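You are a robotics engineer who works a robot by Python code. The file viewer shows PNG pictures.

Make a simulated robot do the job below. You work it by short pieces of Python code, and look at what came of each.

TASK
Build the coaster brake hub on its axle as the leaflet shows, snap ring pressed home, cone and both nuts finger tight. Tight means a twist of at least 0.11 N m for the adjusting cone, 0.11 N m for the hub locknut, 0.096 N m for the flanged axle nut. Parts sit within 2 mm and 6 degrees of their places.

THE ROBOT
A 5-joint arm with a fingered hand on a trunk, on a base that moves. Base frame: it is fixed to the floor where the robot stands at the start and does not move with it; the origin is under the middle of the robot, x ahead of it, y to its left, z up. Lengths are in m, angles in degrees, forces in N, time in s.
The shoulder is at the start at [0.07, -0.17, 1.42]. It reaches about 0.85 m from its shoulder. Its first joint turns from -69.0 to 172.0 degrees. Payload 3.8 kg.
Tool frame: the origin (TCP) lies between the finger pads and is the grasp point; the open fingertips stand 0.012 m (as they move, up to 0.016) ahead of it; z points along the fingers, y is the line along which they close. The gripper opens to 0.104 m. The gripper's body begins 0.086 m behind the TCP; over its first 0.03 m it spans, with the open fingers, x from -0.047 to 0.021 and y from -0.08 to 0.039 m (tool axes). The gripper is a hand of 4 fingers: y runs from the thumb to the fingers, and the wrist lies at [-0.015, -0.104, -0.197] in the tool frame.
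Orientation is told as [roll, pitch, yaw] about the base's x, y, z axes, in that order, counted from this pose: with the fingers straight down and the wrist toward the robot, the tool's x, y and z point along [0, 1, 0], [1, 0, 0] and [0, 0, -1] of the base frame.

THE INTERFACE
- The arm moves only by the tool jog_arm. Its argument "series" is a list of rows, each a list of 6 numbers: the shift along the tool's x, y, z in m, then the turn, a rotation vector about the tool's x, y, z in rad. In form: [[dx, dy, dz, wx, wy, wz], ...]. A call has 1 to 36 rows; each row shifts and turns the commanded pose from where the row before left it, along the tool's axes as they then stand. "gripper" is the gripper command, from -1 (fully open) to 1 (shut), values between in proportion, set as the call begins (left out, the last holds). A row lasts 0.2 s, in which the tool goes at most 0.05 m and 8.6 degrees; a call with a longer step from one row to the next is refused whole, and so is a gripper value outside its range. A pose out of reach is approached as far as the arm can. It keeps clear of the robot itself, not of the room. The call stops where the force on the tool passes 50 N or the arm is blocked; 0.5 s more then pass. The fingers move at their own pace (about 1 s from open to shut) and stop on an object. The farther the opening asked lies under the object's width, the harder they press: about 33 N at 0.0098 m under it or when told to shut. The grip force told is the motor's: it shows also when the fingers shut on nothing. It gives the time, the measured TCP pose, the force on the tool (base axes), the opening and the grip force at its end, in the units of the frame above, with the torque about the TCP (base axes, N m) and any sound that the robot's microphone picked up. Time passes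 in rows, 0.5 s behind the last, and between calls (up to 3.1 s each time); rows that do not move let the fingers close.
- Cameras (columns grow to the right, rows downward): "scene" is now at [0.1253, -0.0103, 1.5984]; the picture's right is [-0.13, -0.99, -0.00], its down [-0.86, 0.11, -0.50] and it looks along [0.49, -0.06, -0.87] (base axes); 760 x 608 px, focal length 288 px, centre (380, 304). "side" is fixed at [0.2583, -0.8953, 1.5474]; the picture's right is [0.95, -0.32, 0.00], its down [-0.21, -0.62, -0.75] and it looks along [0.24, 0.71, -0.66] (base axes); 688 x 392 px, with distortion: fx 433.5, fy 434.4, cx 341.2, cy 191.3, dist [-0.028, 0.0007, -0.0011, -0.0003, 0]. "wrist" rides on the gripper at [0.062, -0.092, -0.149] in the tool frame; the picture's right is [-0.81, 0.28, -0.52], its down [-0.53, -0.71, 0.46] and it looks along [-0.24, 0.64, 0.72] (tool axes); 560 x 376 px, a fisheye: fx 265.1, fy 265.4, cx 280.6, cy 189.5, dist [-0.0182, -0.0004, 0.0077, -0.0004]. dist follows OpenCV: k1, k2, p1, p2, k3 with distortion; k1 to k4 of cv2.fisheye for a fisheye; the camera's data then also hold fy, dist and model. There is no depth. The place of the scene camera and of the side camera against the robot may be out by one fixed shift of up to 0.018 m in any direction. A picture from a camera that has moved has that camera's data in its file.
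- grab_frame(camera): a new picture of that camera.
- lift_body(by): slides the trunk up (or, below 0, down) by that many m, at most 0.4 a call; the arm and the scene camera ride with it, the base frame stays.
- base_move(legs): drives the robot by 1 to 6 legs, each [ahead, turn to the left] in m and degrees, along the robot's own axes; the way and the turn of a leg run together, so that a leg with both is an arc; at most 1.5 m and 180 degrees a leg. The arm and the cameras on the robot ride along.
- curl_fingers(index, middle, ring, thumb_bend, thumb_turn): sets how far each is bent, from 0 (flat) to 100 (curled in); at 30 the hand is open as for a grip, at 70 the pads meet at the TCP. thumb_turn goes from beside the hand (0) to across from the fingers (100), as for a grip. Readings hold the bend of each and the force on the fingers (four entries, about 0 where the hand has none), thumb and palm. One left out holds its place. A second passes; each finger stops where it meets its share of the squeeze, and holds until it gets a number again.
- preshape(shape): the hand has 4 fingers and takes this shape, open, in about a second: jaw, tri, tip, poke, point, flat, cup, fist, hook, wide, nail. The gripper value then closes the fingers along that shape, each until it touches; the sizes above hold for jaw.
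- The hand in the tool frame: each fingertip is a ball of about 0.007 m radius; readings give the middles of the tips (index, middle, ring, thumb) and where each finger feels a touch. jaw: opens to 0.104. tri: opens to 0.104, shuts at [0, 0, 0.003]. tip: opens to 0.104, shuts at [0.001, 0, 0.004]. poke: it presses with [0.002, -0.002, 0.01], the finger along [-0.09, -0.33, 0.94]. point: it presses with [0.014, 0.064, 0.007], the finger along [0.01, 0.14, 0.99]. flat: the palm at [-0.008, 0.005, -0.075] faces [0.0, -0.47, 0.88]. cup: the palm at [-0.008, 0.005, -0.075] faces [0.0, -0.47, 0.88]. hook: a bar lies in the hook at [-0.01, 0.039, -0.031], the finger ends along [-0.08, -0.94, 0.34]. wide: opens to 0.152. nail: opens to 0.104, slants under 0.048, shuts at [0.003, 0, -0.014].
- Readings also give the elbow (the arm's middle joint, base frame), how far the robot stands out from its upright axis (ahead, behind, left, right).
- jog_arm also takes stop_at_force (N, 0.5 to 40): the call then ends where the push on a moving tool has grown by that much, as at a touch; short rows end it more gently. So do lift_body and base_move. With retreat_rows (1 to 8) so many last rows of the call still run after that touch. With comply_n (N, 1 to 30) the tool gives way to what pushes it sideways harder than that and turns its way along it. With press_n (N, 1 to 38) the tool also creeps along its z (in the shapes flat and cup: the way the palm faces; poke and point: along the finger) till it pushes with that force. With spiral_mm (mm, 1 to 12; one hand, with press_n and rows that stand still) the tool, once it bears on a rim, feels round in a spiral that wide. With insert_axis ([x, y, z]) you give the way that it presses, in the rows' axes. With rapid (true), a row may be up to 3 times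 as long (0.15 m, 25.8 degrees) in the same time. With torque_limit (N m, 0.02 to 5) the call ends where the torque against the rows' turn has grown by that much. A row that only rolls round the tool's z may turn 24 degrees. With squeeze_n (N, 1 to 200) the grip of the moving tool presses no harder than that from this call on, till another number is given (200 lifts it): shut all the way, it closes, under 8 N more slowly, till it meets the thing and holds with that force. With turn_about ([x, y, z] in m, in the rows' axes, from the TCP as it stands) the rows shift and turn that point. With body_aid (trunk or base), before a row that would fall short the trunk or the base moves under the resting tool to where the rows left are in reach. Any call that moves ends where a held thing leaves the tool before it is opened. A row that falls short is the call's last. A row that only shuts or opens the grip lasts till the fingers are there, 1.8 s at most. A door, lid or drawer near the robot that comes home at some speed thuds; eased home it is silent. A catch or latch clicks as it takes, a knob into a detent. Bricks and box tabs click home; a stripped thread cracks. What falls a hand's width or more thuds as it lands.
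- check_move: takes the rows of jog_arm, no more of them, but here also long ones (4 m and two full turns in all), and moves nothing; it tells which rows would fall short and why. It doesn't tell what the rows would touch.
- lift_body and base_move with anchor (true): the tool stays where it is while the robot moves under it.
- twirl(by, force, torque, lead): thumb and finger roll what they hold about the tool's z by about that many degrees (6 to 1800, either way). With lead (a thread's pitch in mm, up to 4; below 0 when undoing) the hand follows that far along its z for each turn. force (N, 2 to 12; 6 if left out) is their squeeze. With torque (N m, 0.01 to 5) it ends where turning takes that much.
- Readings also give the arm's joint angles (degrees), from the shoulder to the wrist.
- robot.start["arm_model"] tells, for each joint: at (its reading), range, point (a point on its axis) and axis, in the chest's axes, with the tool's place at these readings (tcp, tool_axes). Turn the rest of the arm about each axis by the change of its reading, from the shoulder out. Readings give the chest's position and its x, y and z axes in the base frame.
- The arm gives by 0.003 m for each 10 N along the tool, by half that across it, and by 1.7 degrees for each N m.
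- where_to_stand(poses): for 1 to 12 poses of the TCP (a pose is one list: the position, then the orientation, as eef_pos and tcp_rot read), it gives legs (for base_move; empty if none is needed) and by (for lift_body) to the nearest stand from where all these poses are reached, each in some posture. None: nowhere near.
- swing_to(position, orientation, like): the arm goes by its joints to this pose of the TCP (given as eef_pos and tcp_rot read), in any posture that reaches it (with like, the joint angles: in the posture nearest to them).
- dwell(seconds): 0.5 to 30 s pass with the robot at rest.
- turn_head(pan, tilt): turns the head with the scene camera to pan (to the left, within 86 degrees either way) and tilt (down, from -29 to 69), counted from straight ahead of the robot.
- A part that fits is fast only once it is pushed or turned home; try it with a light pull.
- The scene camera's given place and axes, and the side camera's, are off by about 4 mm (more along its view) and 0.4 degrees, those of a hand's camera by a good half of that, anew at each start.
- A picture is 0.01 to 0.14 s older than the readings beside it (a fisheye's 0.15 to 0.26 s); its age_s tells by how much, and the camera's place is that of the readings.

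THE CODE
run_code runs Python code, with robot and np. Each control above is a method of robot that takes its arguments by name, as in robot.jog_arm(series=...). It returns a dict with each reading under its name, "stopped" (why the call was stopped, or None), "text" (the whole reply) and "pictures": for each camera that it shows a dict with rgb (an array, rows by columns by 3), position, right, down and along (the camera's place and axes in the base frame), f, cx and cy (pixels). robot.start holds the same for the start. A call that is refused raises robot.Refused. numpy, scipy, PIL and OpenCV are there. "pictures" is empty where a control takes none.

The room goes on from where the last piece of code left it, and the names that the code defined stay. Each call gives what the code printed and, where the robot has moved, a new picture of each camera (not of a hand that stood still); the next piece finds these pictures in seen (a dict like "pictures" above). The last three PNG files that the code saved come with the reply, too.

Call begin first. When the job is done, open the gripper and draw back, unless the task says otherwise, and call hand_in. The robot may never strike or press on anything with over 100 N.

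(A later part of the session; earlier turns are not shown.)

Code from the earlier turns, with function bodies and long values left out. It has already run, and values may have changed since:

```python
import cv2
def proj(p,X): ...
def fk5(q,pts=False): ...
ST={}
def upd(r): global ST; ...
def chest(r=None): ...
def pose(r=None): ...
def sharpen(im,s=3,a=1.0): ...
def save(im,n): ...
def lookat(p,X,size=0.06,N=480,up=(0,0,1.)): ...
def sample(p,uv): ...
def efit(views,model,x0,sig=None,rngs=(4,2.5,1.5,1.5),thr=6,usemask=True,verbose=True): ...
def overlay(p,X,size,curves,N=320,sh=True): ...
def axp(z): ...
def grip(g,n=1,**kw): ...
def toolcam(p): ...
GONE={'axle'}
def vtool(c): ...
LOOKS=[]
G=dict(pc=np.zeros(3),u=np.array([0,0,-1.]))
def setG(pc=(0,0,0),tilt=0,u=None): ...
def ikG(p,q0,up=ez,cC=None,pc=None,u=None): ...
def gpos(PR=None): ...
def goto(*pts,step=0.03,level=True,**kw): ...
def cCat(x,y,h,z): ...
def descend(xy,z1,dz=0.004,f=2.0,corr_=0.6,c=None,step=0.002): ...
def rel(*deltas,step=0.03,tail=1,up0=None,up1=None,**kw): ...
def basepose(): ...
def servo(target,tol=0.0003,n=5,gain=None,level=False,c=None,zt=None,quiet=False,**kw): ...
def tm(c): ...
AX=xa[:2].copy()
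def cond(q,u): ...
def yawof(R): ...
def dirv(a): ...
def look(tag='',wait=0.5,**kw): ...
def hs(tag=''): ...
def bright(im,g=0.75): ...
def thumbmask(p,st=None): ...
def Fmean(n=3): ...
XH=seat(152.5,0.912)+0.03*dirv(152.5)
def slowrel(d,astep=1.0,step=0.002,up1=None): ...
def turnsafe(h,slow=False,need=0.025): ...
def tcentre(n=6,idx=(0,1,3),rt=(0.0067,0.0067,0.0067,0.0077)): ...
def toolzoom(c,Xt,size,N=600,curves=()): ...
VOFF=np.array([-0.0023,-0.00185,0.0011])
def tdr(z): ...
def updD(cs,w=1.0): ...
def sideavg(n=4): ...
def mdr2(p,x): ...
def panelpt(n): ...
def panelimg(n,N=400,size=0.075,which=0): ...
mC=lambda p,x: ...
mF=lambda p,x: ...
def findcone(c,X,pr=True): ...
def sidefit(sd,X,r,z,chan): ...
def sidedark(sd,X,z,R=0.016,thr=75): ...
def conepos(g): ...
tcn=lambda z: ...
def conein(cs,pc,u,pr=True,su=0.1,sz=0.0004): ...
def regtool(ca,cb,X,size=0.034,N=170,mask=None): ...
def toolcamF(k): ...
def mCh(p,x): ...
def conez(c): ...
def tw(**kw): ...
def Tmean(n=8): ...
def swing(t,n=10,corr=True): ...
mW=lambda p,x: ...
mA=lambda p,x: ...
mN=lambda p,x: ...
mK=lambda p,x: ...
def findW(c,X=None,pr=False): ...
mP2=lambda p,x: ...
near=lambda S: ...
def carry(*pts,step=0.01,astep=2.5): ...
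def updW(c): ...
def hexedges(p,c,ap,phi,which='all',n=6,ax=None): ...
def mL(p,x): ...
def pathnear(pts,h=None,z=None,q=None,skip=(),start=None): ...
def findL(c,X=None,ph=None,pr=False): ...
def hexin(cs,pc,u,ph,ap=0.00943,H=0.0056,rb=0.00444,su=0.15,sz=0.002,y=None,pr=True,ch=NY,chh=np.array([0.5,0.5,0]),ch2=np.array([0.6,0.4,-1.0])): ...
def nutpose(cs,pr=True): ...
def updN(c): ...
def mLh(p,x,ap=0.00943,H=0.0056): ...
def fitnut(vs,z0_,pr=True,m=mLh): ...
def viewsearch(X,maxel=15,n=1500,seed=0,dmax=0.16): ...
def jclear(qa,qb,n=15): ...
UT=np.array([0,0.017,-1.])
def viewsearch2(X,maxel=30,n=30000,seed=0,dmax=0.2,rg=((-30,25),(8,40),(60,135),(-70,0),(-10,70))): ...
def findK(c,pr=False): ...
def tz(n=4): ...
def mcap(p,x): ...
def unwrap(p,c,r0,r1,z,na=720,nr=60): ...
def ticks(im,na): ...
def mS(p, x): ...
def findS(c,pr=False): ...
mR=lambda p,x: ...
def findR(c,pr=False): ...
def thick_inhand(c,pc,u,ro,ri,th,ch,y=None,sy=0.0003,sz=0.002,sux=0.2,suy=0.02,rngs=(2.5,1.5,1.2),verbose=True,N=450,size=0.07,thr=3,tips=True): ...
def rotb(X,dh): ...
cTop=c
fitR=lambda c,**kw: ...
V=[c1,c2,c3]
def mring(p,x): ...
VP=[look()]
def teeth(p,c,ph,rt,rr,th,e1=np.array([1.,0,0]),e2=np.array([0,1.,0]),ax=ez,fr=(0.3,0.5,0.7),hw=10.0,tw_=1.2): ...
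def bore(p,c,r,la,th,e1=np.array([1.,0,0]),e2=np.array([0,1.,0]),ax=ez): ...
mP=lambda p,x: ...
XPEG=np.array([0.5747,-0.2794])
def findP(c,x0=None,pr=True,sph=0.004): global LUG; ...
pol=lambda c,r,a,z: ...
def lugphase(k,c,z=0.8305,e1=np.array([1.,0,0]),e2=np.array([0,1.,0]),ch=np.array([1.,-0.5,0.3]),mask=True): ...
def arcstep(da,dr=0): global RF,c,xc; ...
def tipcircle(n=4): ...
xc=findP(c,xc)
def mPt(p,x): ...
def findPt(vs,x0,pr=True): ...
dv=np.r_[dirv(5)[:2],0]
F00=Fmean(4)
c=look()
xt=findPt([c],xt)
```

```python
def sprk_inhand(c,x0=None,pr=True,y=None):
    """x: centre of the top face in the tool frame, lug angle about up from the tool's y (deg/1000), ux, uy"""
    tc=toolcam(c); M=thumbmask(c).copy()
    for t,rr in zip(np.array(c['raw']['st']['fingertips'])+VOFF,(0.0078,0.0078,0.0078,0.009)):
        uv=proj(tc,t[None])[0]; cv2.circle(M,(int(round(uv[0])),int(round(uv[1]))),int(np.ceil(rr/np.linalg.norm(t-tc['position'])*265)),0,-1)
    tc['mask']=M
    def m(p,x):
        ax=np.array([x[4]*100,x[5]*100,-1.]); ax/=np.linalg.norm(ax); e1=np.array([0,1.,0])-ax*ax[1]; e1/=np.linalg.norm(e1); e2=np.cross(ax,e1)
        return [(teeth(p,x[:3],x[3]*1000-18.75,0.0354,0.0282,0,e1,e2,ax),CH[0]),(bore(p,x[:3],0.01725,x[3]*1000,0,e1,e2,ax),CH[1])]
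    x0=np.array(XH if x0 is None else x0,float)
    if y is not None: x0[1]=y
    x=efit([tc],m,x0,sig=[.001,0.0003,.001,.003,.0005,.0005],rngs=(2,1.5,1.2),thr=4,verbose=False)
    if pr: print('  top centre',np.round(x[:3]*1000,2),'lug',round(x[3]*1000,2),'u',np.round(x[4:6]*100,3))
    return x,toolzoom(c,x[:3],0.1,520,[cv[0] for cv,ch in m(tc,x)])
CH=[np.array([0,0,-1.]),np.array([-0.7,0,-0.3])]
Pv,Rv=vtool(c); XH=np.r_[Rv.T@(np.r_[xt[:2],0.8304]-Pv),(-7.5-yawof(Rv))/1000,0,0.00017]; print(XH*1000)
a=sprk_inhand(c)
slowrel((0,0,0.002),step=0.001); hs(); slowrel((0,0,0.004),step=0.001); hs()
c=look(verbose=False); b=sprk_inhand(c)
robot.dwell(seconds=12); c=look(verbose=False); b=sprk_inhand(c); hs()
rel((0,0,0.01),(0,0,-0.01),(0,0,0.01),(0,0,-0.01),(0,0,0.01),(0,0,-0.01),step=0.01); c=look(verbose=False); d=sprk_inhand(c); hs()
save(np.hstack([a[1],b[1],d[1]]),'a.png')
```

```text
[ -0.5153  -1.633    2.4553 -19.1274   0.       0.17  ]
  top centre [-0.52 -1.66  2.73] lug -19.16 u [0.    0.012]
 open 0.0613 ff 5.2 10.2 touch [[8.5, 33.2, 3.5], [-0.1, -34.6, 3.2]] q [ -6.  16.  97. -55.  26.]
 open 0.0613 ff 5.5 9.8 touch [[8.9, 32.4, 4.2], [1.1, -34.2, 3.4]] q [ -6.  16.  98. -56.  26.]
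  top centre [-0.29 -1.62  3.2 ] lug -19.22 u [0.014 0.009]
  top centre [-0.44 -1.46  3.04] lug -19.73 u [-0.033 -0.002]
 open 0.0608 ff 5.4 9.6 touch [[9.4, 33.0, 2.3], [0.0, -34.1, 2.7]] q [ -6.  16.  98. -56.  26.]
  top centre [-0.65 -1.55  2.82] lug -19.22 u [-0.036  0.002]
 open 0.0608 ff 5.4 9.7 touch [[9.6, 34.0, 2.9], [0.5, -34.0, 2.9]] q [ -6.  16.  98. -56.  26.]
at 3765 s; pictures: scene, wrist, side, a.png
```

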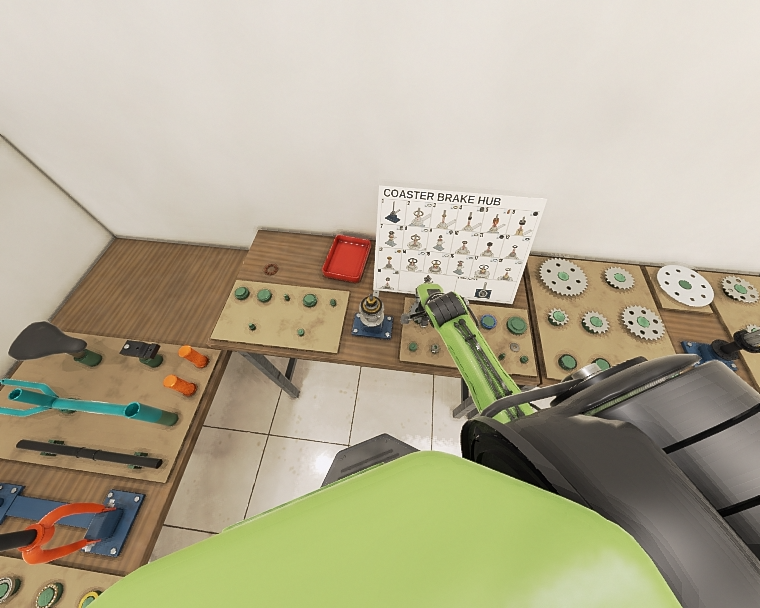

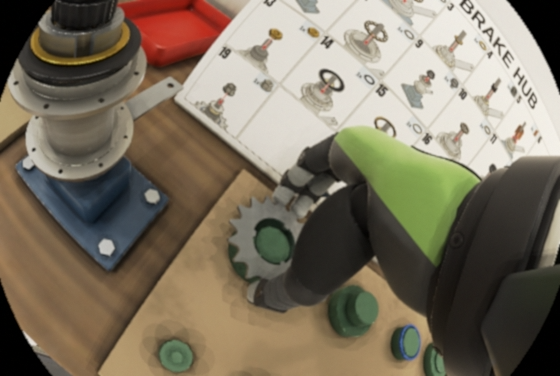

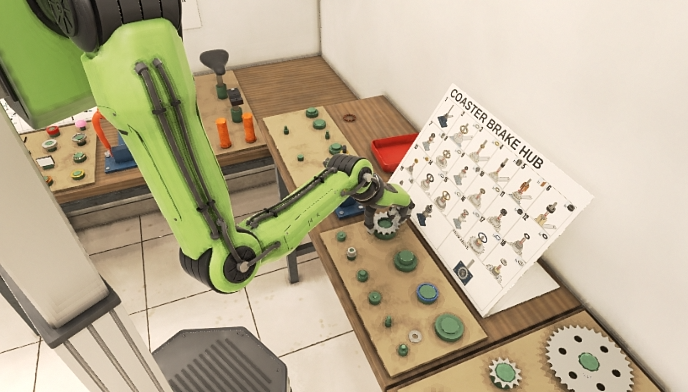

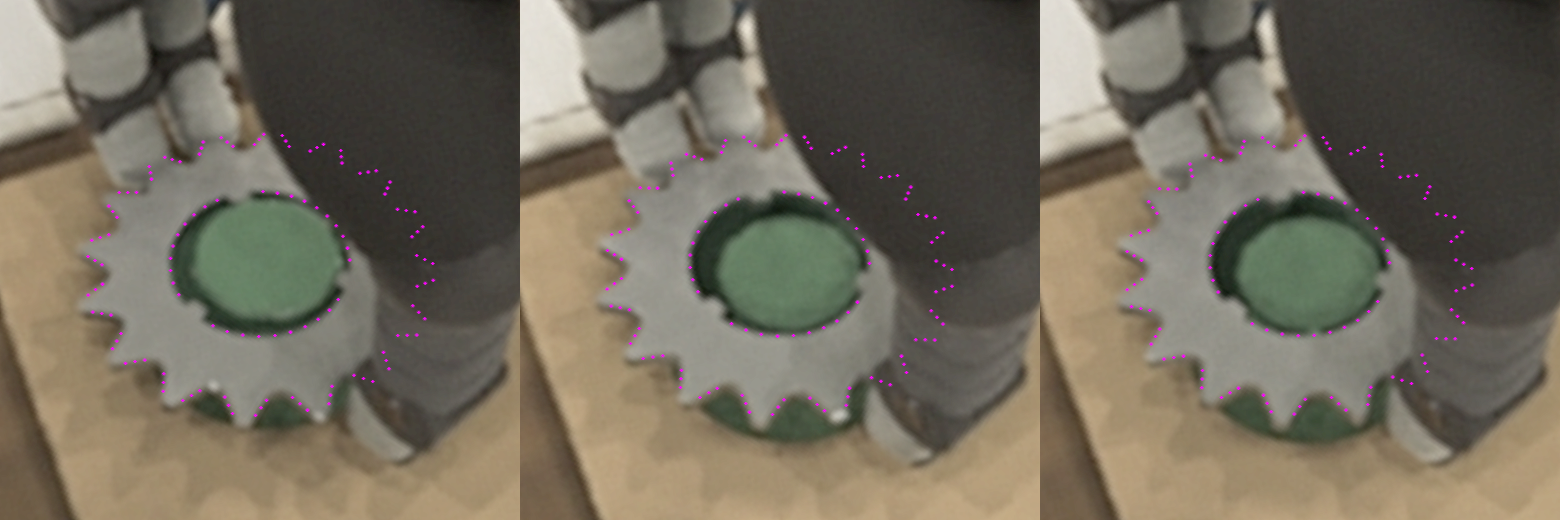

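```python
XH=d[0]
for i in range(6):
    upd(robot.dwell(seconds=4)); c=look(verbose=False); XH2=sprk_inhand(c)[0]; print('     ',ST['opening'],ST['finger forces'],np.round(np.array(ST['fingertips'])[[0,1,3]]*1000,1).tolist(),[v for k,v in ST.items() if 'bend' in k])
```

```text
top centre [-0.67 -1.57  3.11] lug -18.41 u [-0.024  0.004]
      0.0608 [5.4, 4.7, 0.0, 0.0, 10.0, 0.1] [[8.8, 38.0, 3.9], [-8.7, 36.8, 4.3], [-0.4, -38.7, 2.6]] [[46.0, 47.0, 100.0, 46.0, 100.0]]
  top centre [-0.35 -1.53  3.14] lug -19.07 u [-0.019  0.003]
      0.0608 [5.7, 4.4, 0.1, 0.1, 9.8, 0.0] [[8.8, 38.0, 3.9], [-8.7, 36.8, 4.3], [-0.4, -38.4, 3.1]] [[46.0, 47.0, 100.0, 47.0, 99.0]]
  top centre [-0.32 -1.56  3.06] lug -19.08 u [-0.019  0.003]
      0.0608 [5.5, 4.6, 0.1, 0.0, 9.9, 0.0] [[8.8, 38.0, 3.9], [-8.7, 36.8, 4.3], [-0.4, -38.4, 3.1]] [[46.0, 47.0, 100.0, 47.0, 99.0]]
  top centre [-0.82 -1.52  3.07] lug -18.99 u [-0.021  0.005]
      0.0608 [5.4, 4.2, 0.0, 0.1, 9.8, 0.0] [[8.8, 38.0, 3.9], [-8.9, 37.5, 4.1], [-0.4, -38.4, 3.1]] [[46.0, 47.0, 100.0, 46.0, 100.0]]
  top centre [-0.77 -1.55  2.98] lug -18.96 u [-0.022  0.006]
      0.0608 [5.5, 4.3, 0.0, 0.0, 9.7, 0.1] [[8.8, 38.0, 3.9], [-8.9, 37.5, 4.1], [-0.4, -38.4, 3.1]] [[46.0, 47.0, 100.0, 46.0, 100.0]]
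  top centre [-0.8  -1.54  3.02] lug -18.99 u [-0.02   0.006]
      0.0608 [5.4, 4.2, 0.0, 0.0, 9.6, 0.0] [[8.8, 38.0, 3.9], [-8.9, 37.5, 4.1], [-0.4, -38.4, 3.1]] [[46.0, 47.0, 100.0, 46.0, 100.0]]
at 3792 s; pictures: scene, wrist, side
```

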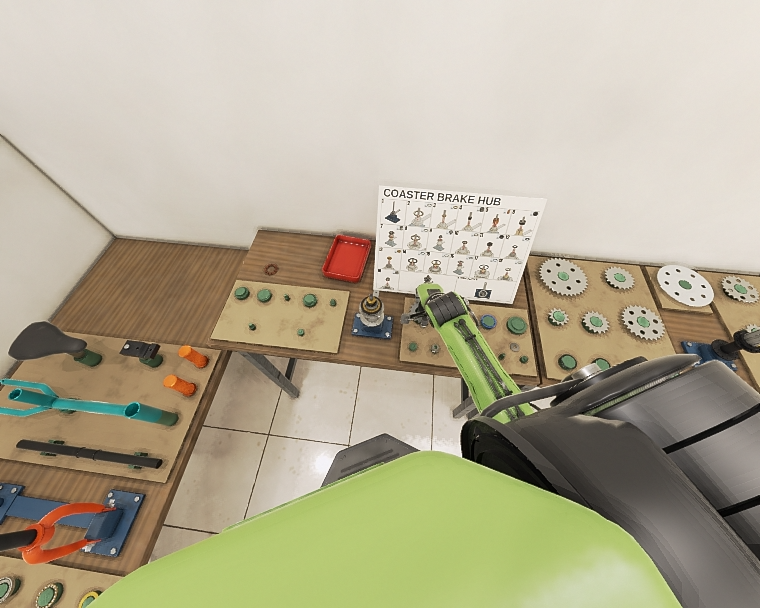

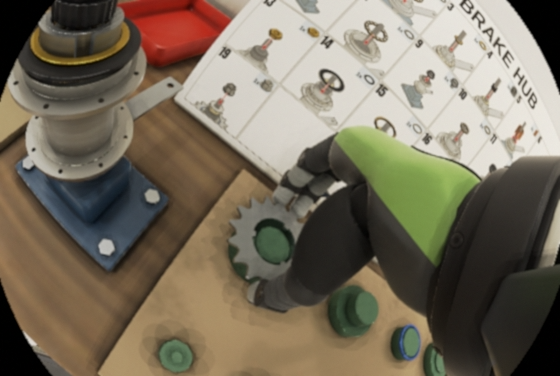

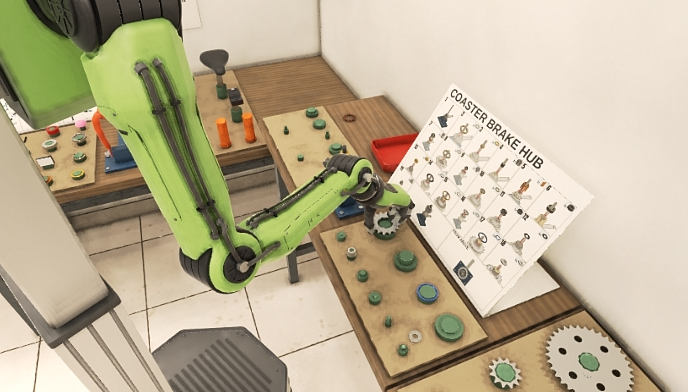

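```python
XH=XH2.copy(); GONE.add('sprocket')
setG(XH[:3]+[0,0,0.0015],u=(XH[4]*100,XH[5]*100,-1))
bx,by,bh=basepose()
def yawat(X,h,z,q0=(-8,15,120,-76,28.)):
    cC=cCat(bx,by,h,z); q,e=ikG(np.array(X),np.array(q0),cC=cC); return round(yawof(cC[1]@fk5(q)[1]),2),np.round(q),round(e,4),round(cond(q,G['u']),1)
for h in (42,45,48,51,54):
    for z in (1.36,1.385): print(h,z,yawat(axp(0.9365),h,z),yawat(axp(0.9295),h,z)[0],yawat(axp(0.99),h,z))
X=np.array([0.535,-0.29,1.0]); print([np.round(rotb(X,d),3) for d in (0,8,16)])
pathnear([(0.575,-0.279,0.87),X])
```

```text
42 1.36 (np.float64(26.59), array([ -6.,  14., 125., -84.,  21.]), np.float64(0.0), np.float64(3.6)) 26.91 (np.float64(24.06), array([ -1.,  14., 132., -97.,  22.]), np.float64(0.0), np.float64(3.7))
42 1.385 (np.float64(27.71), array([ -8.,  13., 121., -78.,  20.]), np.float64(0.0), np.float64(3.5)) 28.02 (np.float64(25.25), array([ -3.,  14., 129., -91.,  22.]), np.float64(0.0), np.float64(3.7))
45 1.36 (np.float64(24.35), array([ -8.,  18., 126., -85.,  28.]), np.float64(0.0), np.float64(3.8)) 24.8 (np.float64(20.82), array([ -3.,  19., 133., -98.,  30.]), np.float64(0.0), np.float64(3.9))
45 1.385 (np.float64(25.92), array([-10.,  17., 123., -79.,  27.]), np.float64(0.0), np.float64(3.6)) 26.35 (np.float64(22.48), array([ -5.,  18., 130., -92.,  29.]), np.float64(0.0), np.float64(3.9))
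48 1.36 (np.float64(21.97), array([-11.,  22., 128., -85.,  36.]), np.float64(0.0), np.float64(4.0)) 22.57 (np.float64(17.22), array([ -5.,  23., 135., -99.,  39.]), np.float64(0.0), np.float64(4.1))
48 1.385 (np.float64(24.07), array([-12.,  22., 124., -79.,  34.]), np.float64(0.0), np.float64(3.9)) 24.64 (np.float64(19.45), array([ -8.,  23., 132., -93.,  38.]), np.float64(0.0), np.float64(4.1))
51 1.36 (np.float64(19.33), array([-13.,  27., 129., -86.,  44.]), np.float64(0.0), np.float64(4.2)) 20.13 (np.float64(13.08), array([  -7.,   28.,  136., -101.,   48.]), np.float64(0.0), np.float64(4.4))
51 1.385 (np.float64(22.12), array([-15.,  26., 125., -80.,  42.]), np.float64(0.0), np.float64(4.1)) 22.86 (np.float64(16.0), array([-10.,  27., 133., -94.,  46.]), np.float64(0.0), np.float64(4.3))
54 1.36 (np.float64(16.28), array([-16.,  31., 130., -88.,  53.]), np.float64(0.0), np.float64(4.6)) 17.34 (np.float64(8.07), array([  -9.,   32.,  136., -104.,   57.]), np.float64(0.0), np.float64(4.7))
54 1.385 (np.float64(19.97), array([-18.,  30., 126., -80.,  50.]), np.float64(0.0), np.float64(4.4)) 20.95 (np.float64(11.87), array([-13.,  32., 134., -96.,  56.]), np.float64(0.0), np.float64(4.7))
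[array([ 0.535, -0.29 ,  1.   ]), array([ 0.534, -0.222,  1.   ]), array([ 0.524, -0.154,  1.   ])]
[ 0.575 -0.279  0.87 ] q [ -6.  17. 105. -65.  26.] yaw 10 cond 3.5 err 0.0 {'pegP': 12}
[ 0.535 -0.29   1.   ] q [ -6.  21. 132. -95.  35.] yaw 3 cond 4.0 err 0.0 {}
at 3792 s; pictures: none, as the robot has not moved
```

```python
carry((0.575,-0.279,0.86),step=0.004,astep=1); c=look(verbose=False); sprk_inhand(c); hs()
carry((0.555,-0.285,0.93),step=0.005,astep=1); c=look(verbose=False); sprk_inhand(c); hs()
carry(X,step=0.005,astep=1); c=look(verbose=False); sprk_inhand(c); hs()
turnsafe(45.5,slow=True,need=0.015); print(basepose(),chest()[0],gpos()); hs()
c=look(); a=sprk_inhand(c); print(gpos(vtool(c))); save(a[1],'a.png')
```

```text
top centre [-0.6  -1.68  2.91] lug -18.68 u [ 0.031 -0.021]
 open 0.0611 ff 5.3 10.0 touch [[6.7, 33.2, 4.8], [0.1, -34.4, 3.0]] q [ -6.  16. 103. -62.  26.]
  top centre [-0.19 -1.35  2.38] lug -17.9 u [0.002 0.022]
 open 0.0611 ff 5.0 9.3 touch [[8.1, 32.9, 3.9], [0.7, -34.0, 2.3]] q [ -8.  19. 119. -78.  30.]
  top centre [-0.26 -1.21  2.83] lug -18.0 u [0.015 0.   ]
 open 0.0615 ff 5.4 9.9 touch [[8.2, 33.6, 4.0], [-1.0, -34.3, 2.5]] q [ -5.  21. 132. -95.  34.]
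turn clear 0.043
(np.float64(0.0464), np.float64(-0.2612), np.float64(45.39703694781022)) [ 0.0464 -0.2612  1.3855] (array([ 0.5251, -0.159 ,  1.0002]), array([0.0046, 0.0046, 1.    ]))
 open 0.0615 ff 5.4 9.8 touch [[8.2, 33.1, 3.7], [0.7, -33.3, 2.8]] q [ -5.  21. 132. -95.  34.]
 loc n=34+0 med=0.70 w=[-1.  -0.5 -0.5 -2.1  1.7  6.7] sdTCP=[0.33 0.28 0.38]
  top centre [-0.44 -1.5   3.36] lug -19.2 u [ 0.037 -0.025]
(array([ 0.5246, -0.1566,  1.001 ]), array([0.0046, 0.0008, 1.    ]))
at 3806 s; pictures: scene, wrist, side, a.png
```

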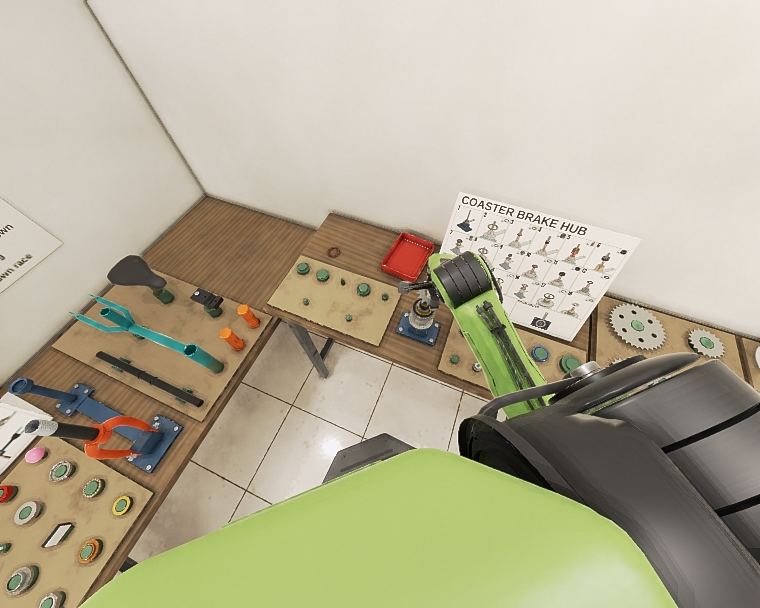

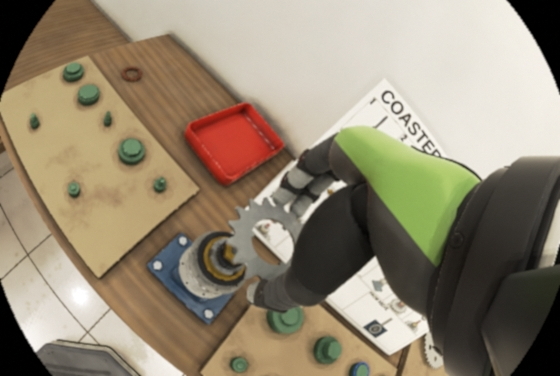

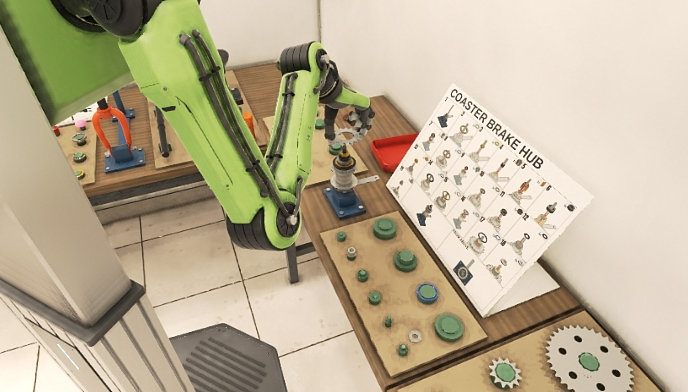

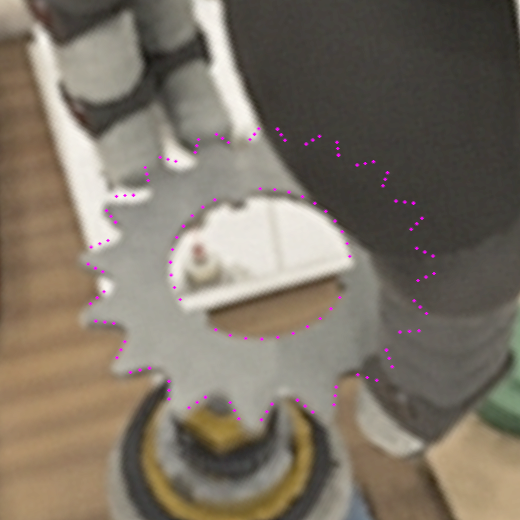

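```python
CH=[None,None]; a=sprk_inhand(c)
setG(XH[:3]+[0.0003,0,0.0015],u=(0.0,0.003,-1))
slowrel(axp(0.99)-gpos(vtool(c))[0],step=0.003)
c=servo(axp(0.982),tol=0.0008,n=2,level=True); sprk_inhand(c)
c=descend(AX,0.947,dz=0.009,f=2.0,c=c); a=sprk_inhand(c); hs(); print(yawof(vtool(c)[1]))
save(np.hstack([a[1],sharpen(bright(lookat(c,axp(0.94),0.06,520),0.6),3)]),'a.png')
```

```text
top centre [-0.14 -1.63  3.93] lug -18.69 u [-0.001  0.027]
  servo 0: err mm [ 0.73  0.58 -7.15] tilt deg [ 0.04 -0.08] n 36 F [-0.4, 0.2, -0.7] 
  servo 1: err mm [ 0.39 -1.1  -0.76] tilt deg [ 0.13 -0.18] n 38 F [0.1, -0.1, 0.2] 
  servo 2: err mm [-0.37 -0.01 -0.42] tilt deg [ 0.04 -0.14] n 37 F [0.3, -0.5, -0.6] 
  top centre [-0.65 -1.71  4.47] lug -20.03 u [-0.035  0.02 ]
  z 973.6 xy err [-0.47 -0.18] F [-0.1, -0.4, -0.1] ff [5.4, 4.5, 0.1, 0.0, 9.8, 0.0] open 0.061
  z 963.9 xy err [1.03 0.84] F [0.1, 0.0, -0.9] ff [5.5, 4.5, 0.1, 0.0, 9.7, 0.0] open 0.061
  z 955.8 xy err [-0.28 -0.84] F [1.0, 0.3, -1.5] ff [4.9, 4.3, 0.0, 0.0, 9.2, 0.1] open 0.0613
  z 946.7 xy err [0.43 0.51] F [-0.1, -0.3, 0.5] ff [4.9, 4.5, 0.0, 0.0, 9.5, 0.0] open 0.0613
  top centre [-0.61 -1.62  3.22] lug -18.65 u [0.005 0.034]
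 open 0.0613 ff 4.9 9.5 touch [[8.3, 33.6, 4.0], [-0.1, -33.6, 2.1]] q [ -9.  18. 124. -82.  31.]
22.62845336570494
at 3818 s; pictures: scene, wrist, side, a.png
```

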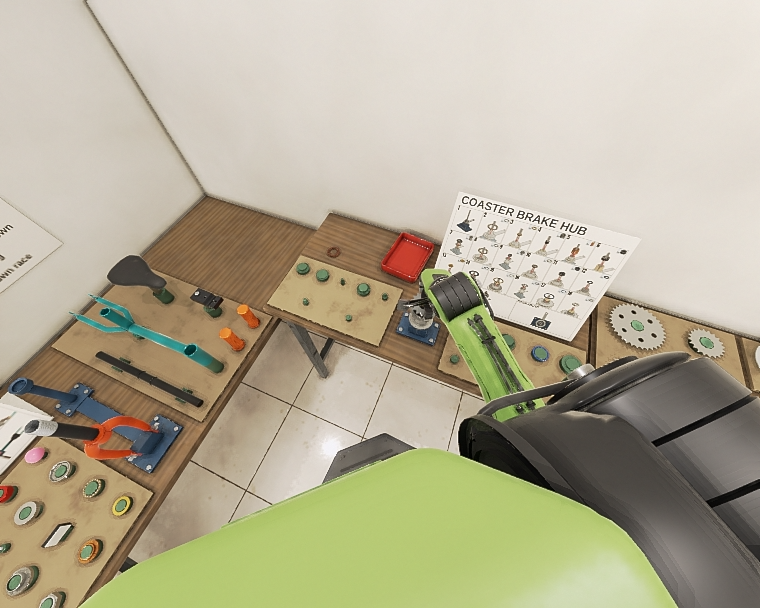

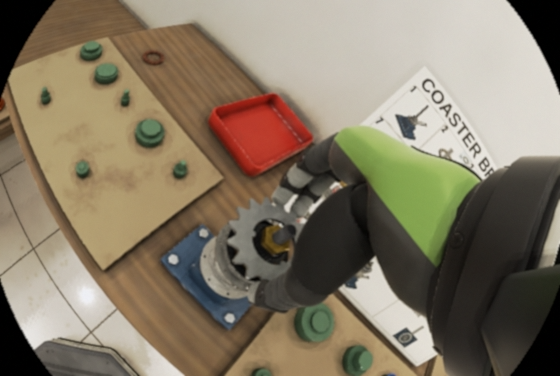

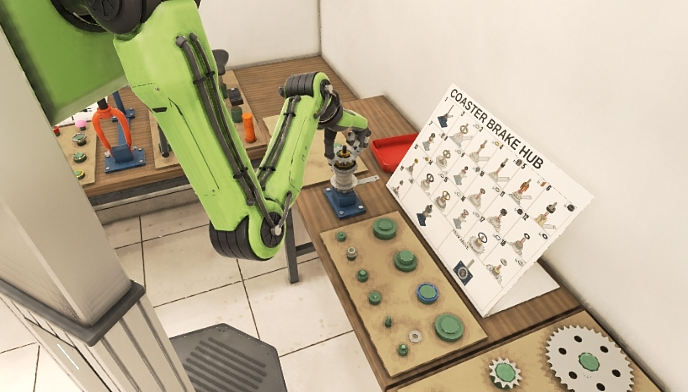

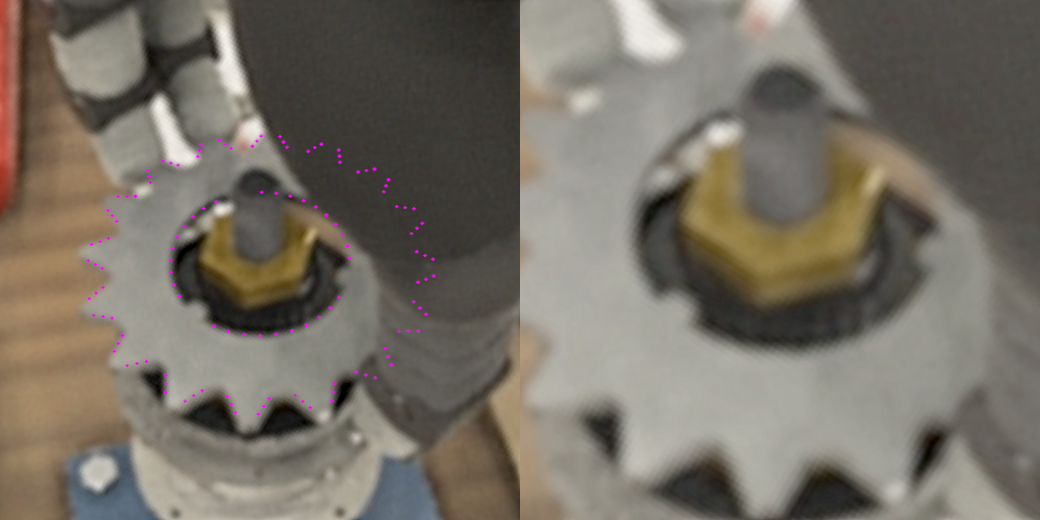

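```python
def sprk_inhand2(cs,x0=None,pr=True,sy=0.0002,thr=8):
    tcs=[]; x0=np.array(XH if x0 is None else x0,float)
    def frame_(x):
        ax=np.array([x[4]*100,x[5]*100,-1.]); ax/=np.linalg.norm(ax); e1=np.array([0,1.,0])-ax*ax[1]; e1/=np.linalg.norm(e1); return e1,np.cross(ax,e1),ax
    for c in cs:
        tc=dict(toolcam(c)); M=thumbmask(c).copy()
        for t,rr in zip(np.array(c['raw']['st']['fingertips'])+VOFF,(0.0078,0.0078,0.0078,0.009)):
            uv=proj(tc,t[None])[0]; cv2.circle(M,(int(round(uv[0])),int(round(uv[1]))),int(np.ceil(rr/np.linalg.norm(t-tc['position'])*265)),0,-1)
        e1,e2,ax=frame_(x0); a=np.radians(np.linspace(60,140,12))[:,None]
        col=np.median(sample(tc,proj(tc,x0[:3]+0.023*(np.cos(a)*e1+np.sin(a)*e2))),0)
        D=np.linalg.norm(np.asarray(tc['rgb'],float)-col,axis=2)
        tc={k:v for k,v in tc.items() if k in('position','right','down','along','f','fy','cx','cy','dist','model')or not isinstance(v,np.ndarray) or v.ndim<2}
        tc['rgb']=np.clip(np.dstack([D]*3),0,255).astype(np.uint8); tc['mask']=M; tcs.append(tc)
    one=np.ones(3)/3
    def m(p,x):
        e1,e2,ax=frame_(x)
        return [(teeth(p,x[:3],x[3]*1000-18.75,0.0354+x[6],0.0282+x[6],0,e1,e2,ax),one),(bore(p,x[:3],0.01725-x[6],x[3]*1000,0,e1,e2,ax),one)]
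    x=efit(tcs,m,np.r_[x0[:6],0],sig=[.001,sy,.001,.003,.0005,.0003,0.0002],rngs=(2,1.5,1.2),thr=thr,verbose=pr)
    if pr: print('  top centre',np.round(x[:3]*1000,2),'lug',round(x[3]*1000,2),'u',np.round(x[4:6]*100,3))
    return x[:6],toolzoom(cs[-1],x[:3],0.085,600,[cv[0] for cv,ch in m(tcs[-1],x)])
for k in LOOKS[-20:-12:3]: sprk_inhand2([k])
a=sprk_inhand2([c]); c2=look(verbose=False); b=sprk_inhand2([c2])
tcentre(5); print(tz(6))
save(np.hstack([a[1],b[1]]),'a.png')
```

```text
  fit [ -0.31  -1.54   3.35 -19.27   0.14   0.05   0.01] sd [0.1  0.16 0.27 0.14 0.06 0.05 0.04] n 70/126 med 0.10px
  top centre [-0.31 -1.54  3.35] lug -19.27 u [0.014 0.005]
  fit [ -0.65  -1.57   3.14 -18.4   -0.26  -0.01   0.02] sd [0.1  0.15 0.27 0.14 0.06 0.05 0.04] n 70/126 med 0.10px
  top centre [-0.65 -1.57  3.14] lug -18.4 u [-0.026 -0.001]
  fit [ -0.77  -1.53   3.06 -18.96  -0.25   0.05   0.  ] sd [0.1  0.16 0.28 0.16 0.06 0.05 0.04] n 68/126 med 0.13px
  top centre [-0.77 -1.53  3.06] lug -18.96 u [-0.025  0.005]
  fit [ -0.55  -1.64   2.85 -18.78   0.24   0.13   0.08] sd [0.11 0.17 0.31 0.2  0.07 0.07 0.06] n 55/126 med 0.14px
  top centre [-0.55 -1.64  2.85] lug -18.78 u [0.024 0.013]
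  fit [ -0.53  -1.65   2.77 -18.69   0.24   0.16   0.05] sd [0.11 0.18 0.3  0.24 0.08 0.06 0.06] n 54/126 med 0.17px
  top centre [-0.53 -1.65  2.77] lug -18.69 u [0.024 0.016]
  touch centre (visual frame), r [ 0.49 -1.95  4.69 33.86] tips [ 0.54 -2.24  4.66 38.91] ff [4.9, 4.6, 0.0, 0.0, 9.3, 0.0]
[3.8 4.  3.2]
at 3824 s; pictures: scene, wrist, side, a.png
```

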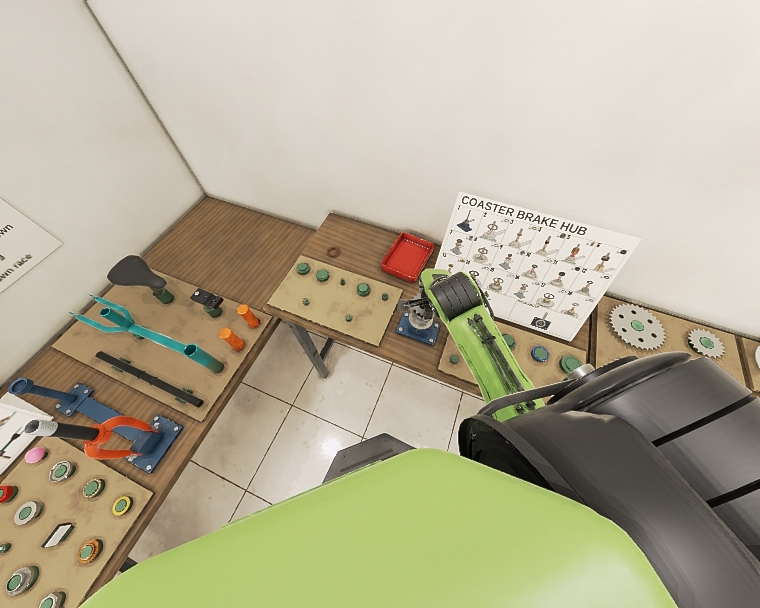

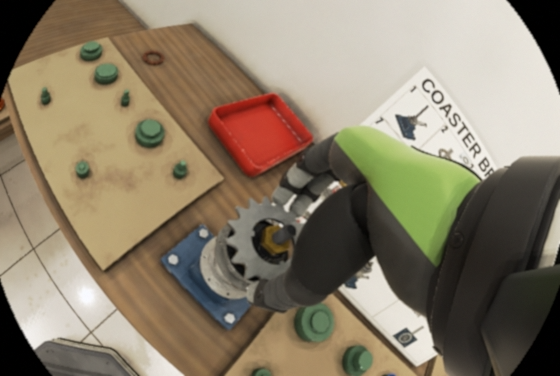

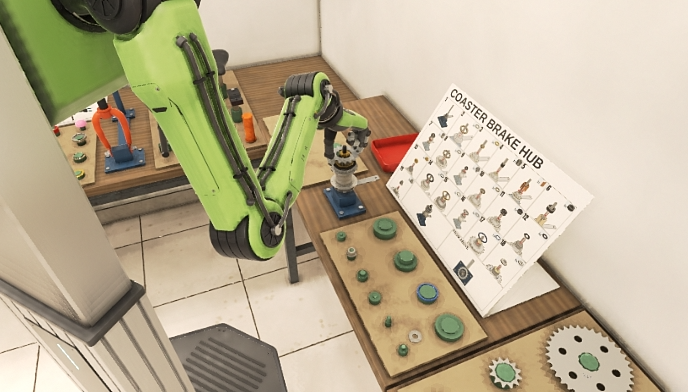

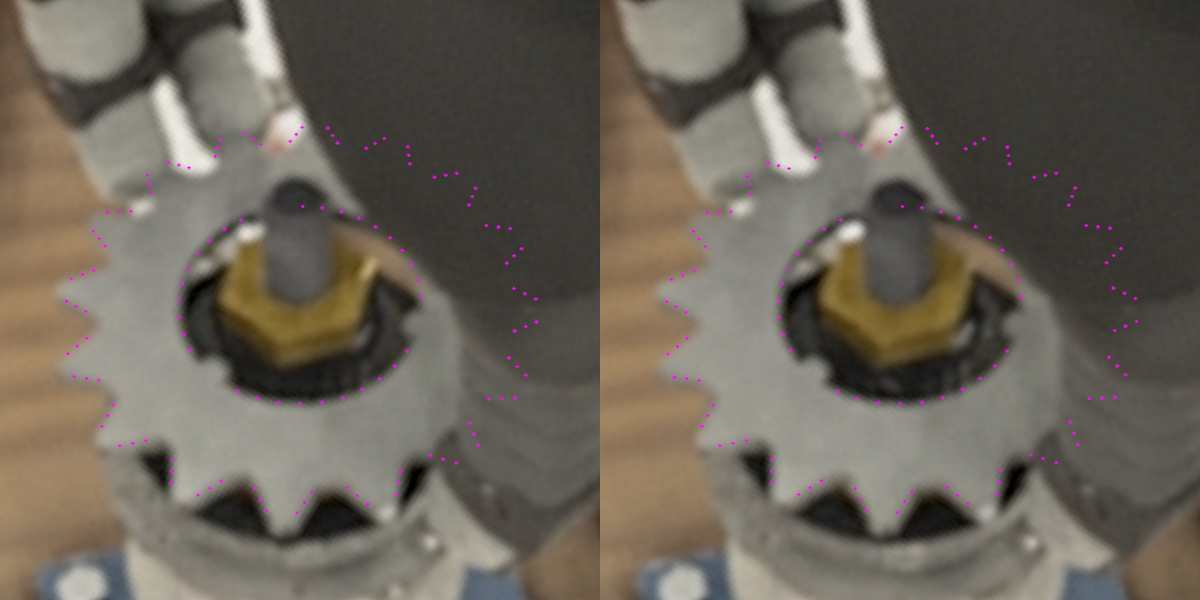

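```python
XH=(a[0]+b[0])/2
setG(XH[:3]+[0,0,0.003],u=(XH[4]*100,XH[5]*100,-1))   # G = centre of the lower face
save(np.vstack([ticks(sharpen(bright(unwrap(k,AX,0.012,0.020,0.935,1440,100),0.6),4),1440) for k in V+[VP[-1],cTop]]),'a.png')
bx,by,bh=basepose()
print('now',yawat(gpos()[0],bh,chest()[0][2]), yawof(pose()[1]),yawof(vtool(c2)[1]))
for h in (39,41,43,bh):
    for z in (1.385,1.42,1.45): print(round(h,1),z,yawat(axp(0.935),h,z),yawat(axp(0.928),h,z)[0])
```

```text
now (np.float64(21.0), array([-11.,  19., 125., -80.,  34.]), np.float64(0.0), np.float64(3.7)) 22.499999999999996 22.58586428380829
39 1.385 (np.float64(25.82), array([ -6.,  10., 120., -77.,  18.]), np.float64(0.0), np.float64(3.3)) 26.03
39 1.42 (np.float64(26.83), array([ -8.,   9., 114., -70.,  17.]), np.float64(0.0), np.float64(3.2)) 27.02
39 1.45 (np.float64(27.6), array([ -8.,   8., 109., -64.,  16.]), np.float64(0.0), np.float64(3.2)) 27.77
41 1.385 (np.float64(24.74), array([ -8.,  12., 121., -77.,  22.]), np.float64(0.0), np.float64(3.4)) 25.01
41 1.42 (np.float64(26.06), array([ -9.,  11., 115., -70.,  21.]), np.float64(0.0), np.float64(3.3)) 26.31
41 1.45 (np.float64(27.06), array([-10.,  11., 110., -63.,  20.]), np.float64(0.0), np.float64(3.2)) 27.28
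43 1.385 (np.float64(23.65), array([ -9.,  15., 122., -78.,  27.]), np.float64(0.0), np.float64(3.5)) 24.0
43 1.42 (np.float64(25.31), array([-11.,  14., 116., -70.,  25.]), np.float64(0.0), np.float64(3.4)) 25.62
43 1.45 (np.float64(26.57), array([-11.,  13., 111., -63.,  24.]), np.float64(0.0), np.float64(3.3)) 26.84
45.4 1.385 (np.float64(22.35), array([-11.,  18., 123., -78.,  33.]), np.float64(0.0), np.float64(3.7)) 22.8
45.4 1.42 (np.float64(24.47), array([-12.,  17., 117., -70.,  30.]), np.float64(0.0), np.float64(3.5)) 24.85
45.4 1.45 (np.float64(26.04), array([-13.,  16., 112., -63.,  28.]), np.float64(0.0), np.float64(3.4)) 26.37
at 3824 s; pictures: a.png
```

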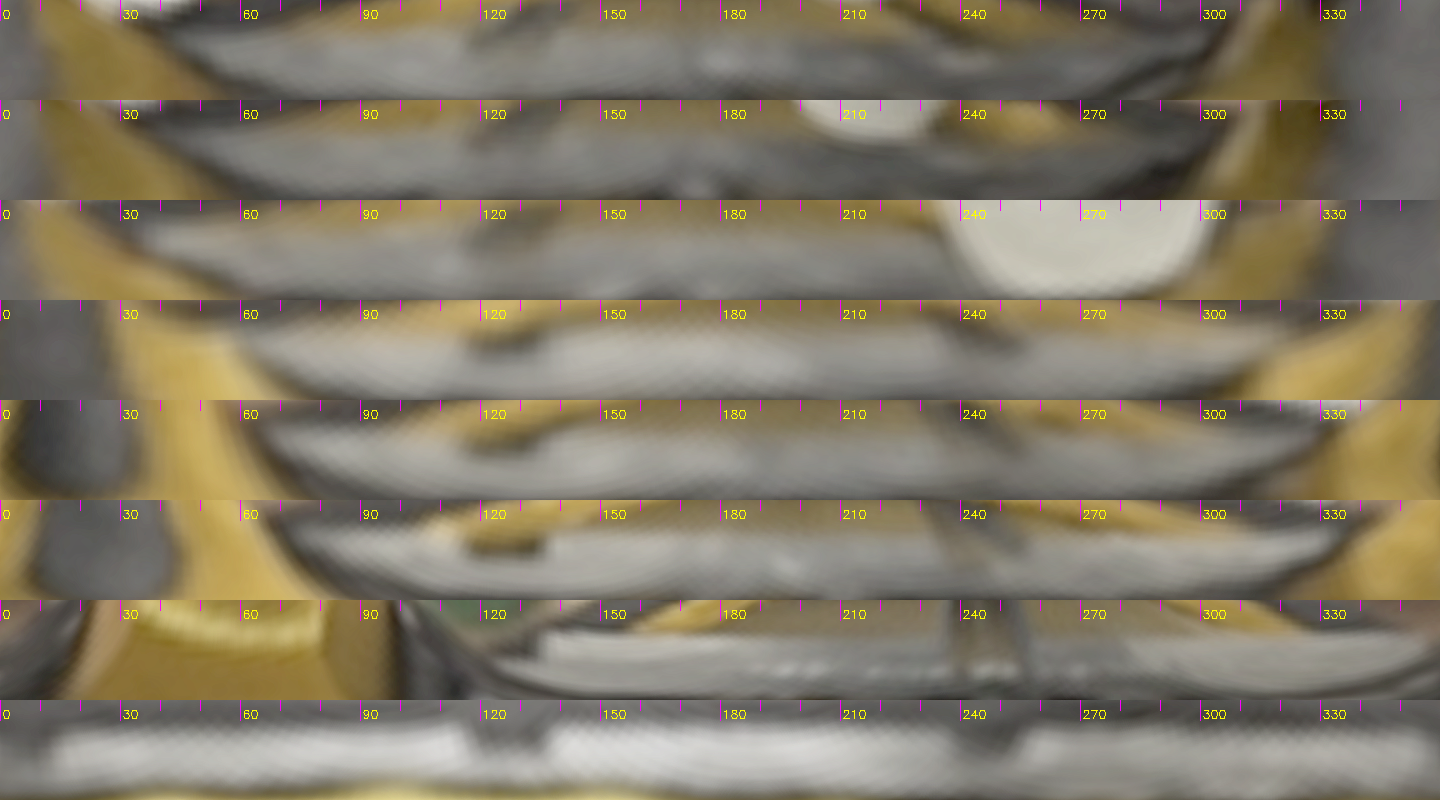

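```python
for i in range(3):
    d=(1.433-chest()[0][2])/(3-i)
    r=upd(robot.lift_body(by=float(d),stop_at_force=5)); c=look(verbose=False); p,up=gpos(vtool(c)); print(r['stopped'],np.round(p,4),chest()[0][2])
    slowrel(axp(0.9465)-p,step=0.003)
c=servo(axp(0.9405),tol=0.0005,n=3,level=True); hs()
a=sprk_inhand2([c]); print('yaw',yawof(vtool(c)[1]),'lug az',yawof(vtool(c)[1])+a[0][3]*1000)
save(a[1],'a.png')
```

```text
None [ 0.5226 -0.1478  0.9622] 1.4023
None [ 0.5229 -0.1477  0.9614] 1.4163
None [ 0.5232 -0.1476  0.9624] 1.4311
  servo 0: err mm [-0.18 -0.33 -6.55] tilt deg [ 0.12 -0.27] n 37 F [-0.6, -0.5, -0.8] 
  servo 1: err mm [ 0.88 -0.35 -0.88] tilt deg [ 0.11 -0.24] n 37 F [0.2, -0.2, -0.7] 
  servo 2: err mm [ 0.77 -0.4  -0.77] tilt deg [ 0.09 -0.23] n 38 F [-0.3, -0.1, -0.2] 
  servo 3: err mm [ 0.32 -0.34  0.14] tilt deg [ 0.05 -0.21] n 37 F [0.0, 0.1, -0.7] 
 open 0.0607 ff 5.1 9.2 touch [[8.4, 32.8, 3.7], [-0.3, -33.8, 3.1]] q [-12.  17. 116. -68.  30.]
  fit [  0.18  -1.74   3.24 -18.54  -0.31   0.07   0.39] sd [0.1  0.16 0.31 0.18 0.08 0.06 0.05] n 62/126 med 0.20px
  top centre [ 0.18 -1.74  3.24] lug -18.54 u [-0.031  0.007]
yaw 24.60734735168283 lug az 6.070673842486023
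at 3839 s; pictures: scene, wrist, side, a.png
```

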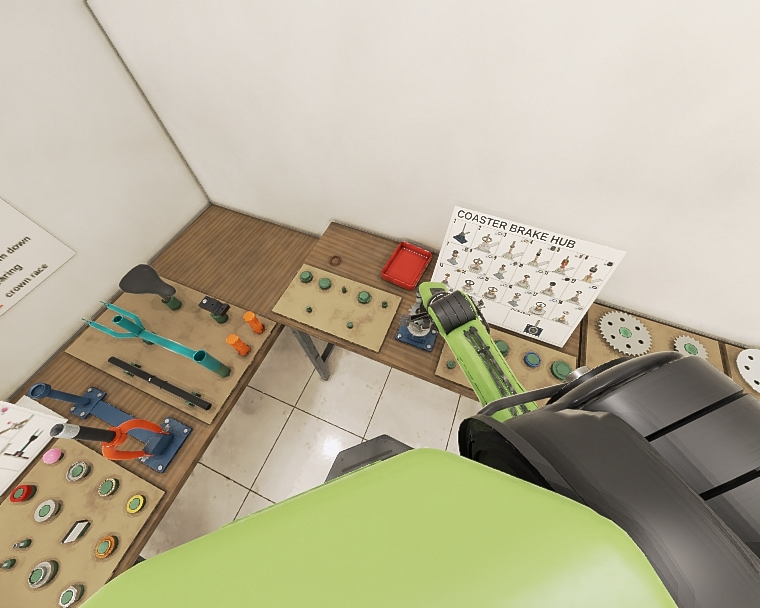

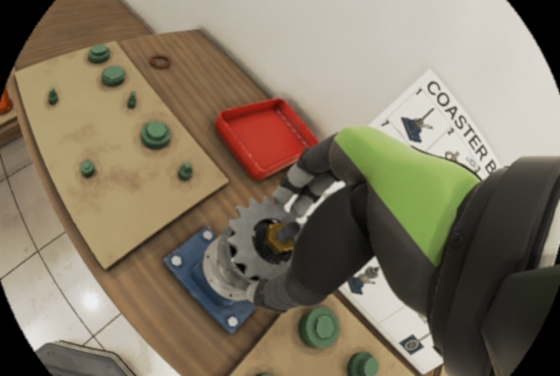

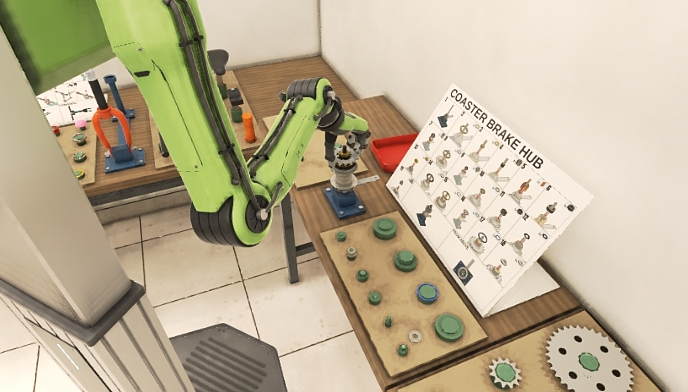

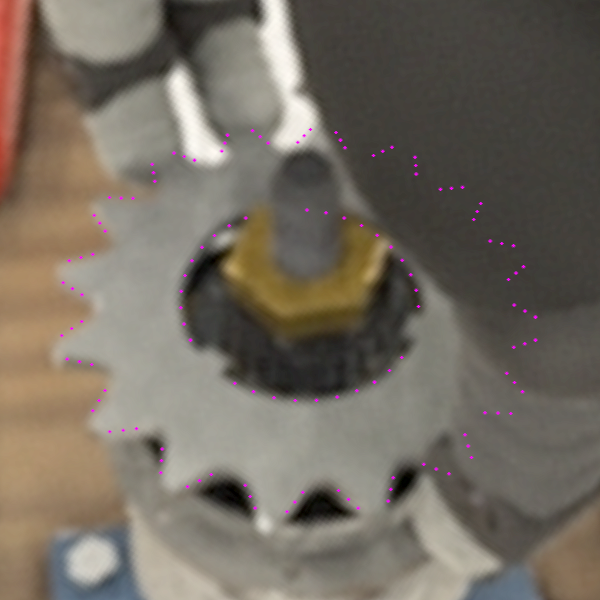

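```python
c2=look(verbose=False); b=sprk_inhand2([c2]); c3=look(verbose=False); d=sprk_inhand2([c3],thr=14)
tcentre(6); print(tz(6))
save(np.hstack([b[1],sharpen(bright(lookat(c3,axp(0.942),0.06,600),0.6),3)]),'a.png')
```

```text
fit [  0.02  -1.72   2.59 -18.78  -0.01   0.04   0.16] sd [0.12 0.16 0.3  0.21 0.09 0.07 0.06] n 57/126 med 0.22px
  top centre [ 0.02 -1.72  2.59] lug -18.78 u [-0.001  0.004]
  fit [ -0.02  -1.72   2.48 -18.9    0.11  -0.03   0.19] sd [0.12 0.16 0.3  0.21 0.09 0.07 0.05] n 51/126 med 0.16px
  top centre [-0.02 -1.72  2.48] lug -18.9 u [ 0.011 -0.003]
  touch centre (visual frame), r [-0.1  -2.2   4.78 33.7 ] tips [ 0.07 -2.34  4.77 38.58] ff [5.0, 4.4, 0.1, 0.0, 9.4, 0.0]
[3.9 4.2 3.2]
at 3846 s; pictures: scene, wrist, side, a.png
```

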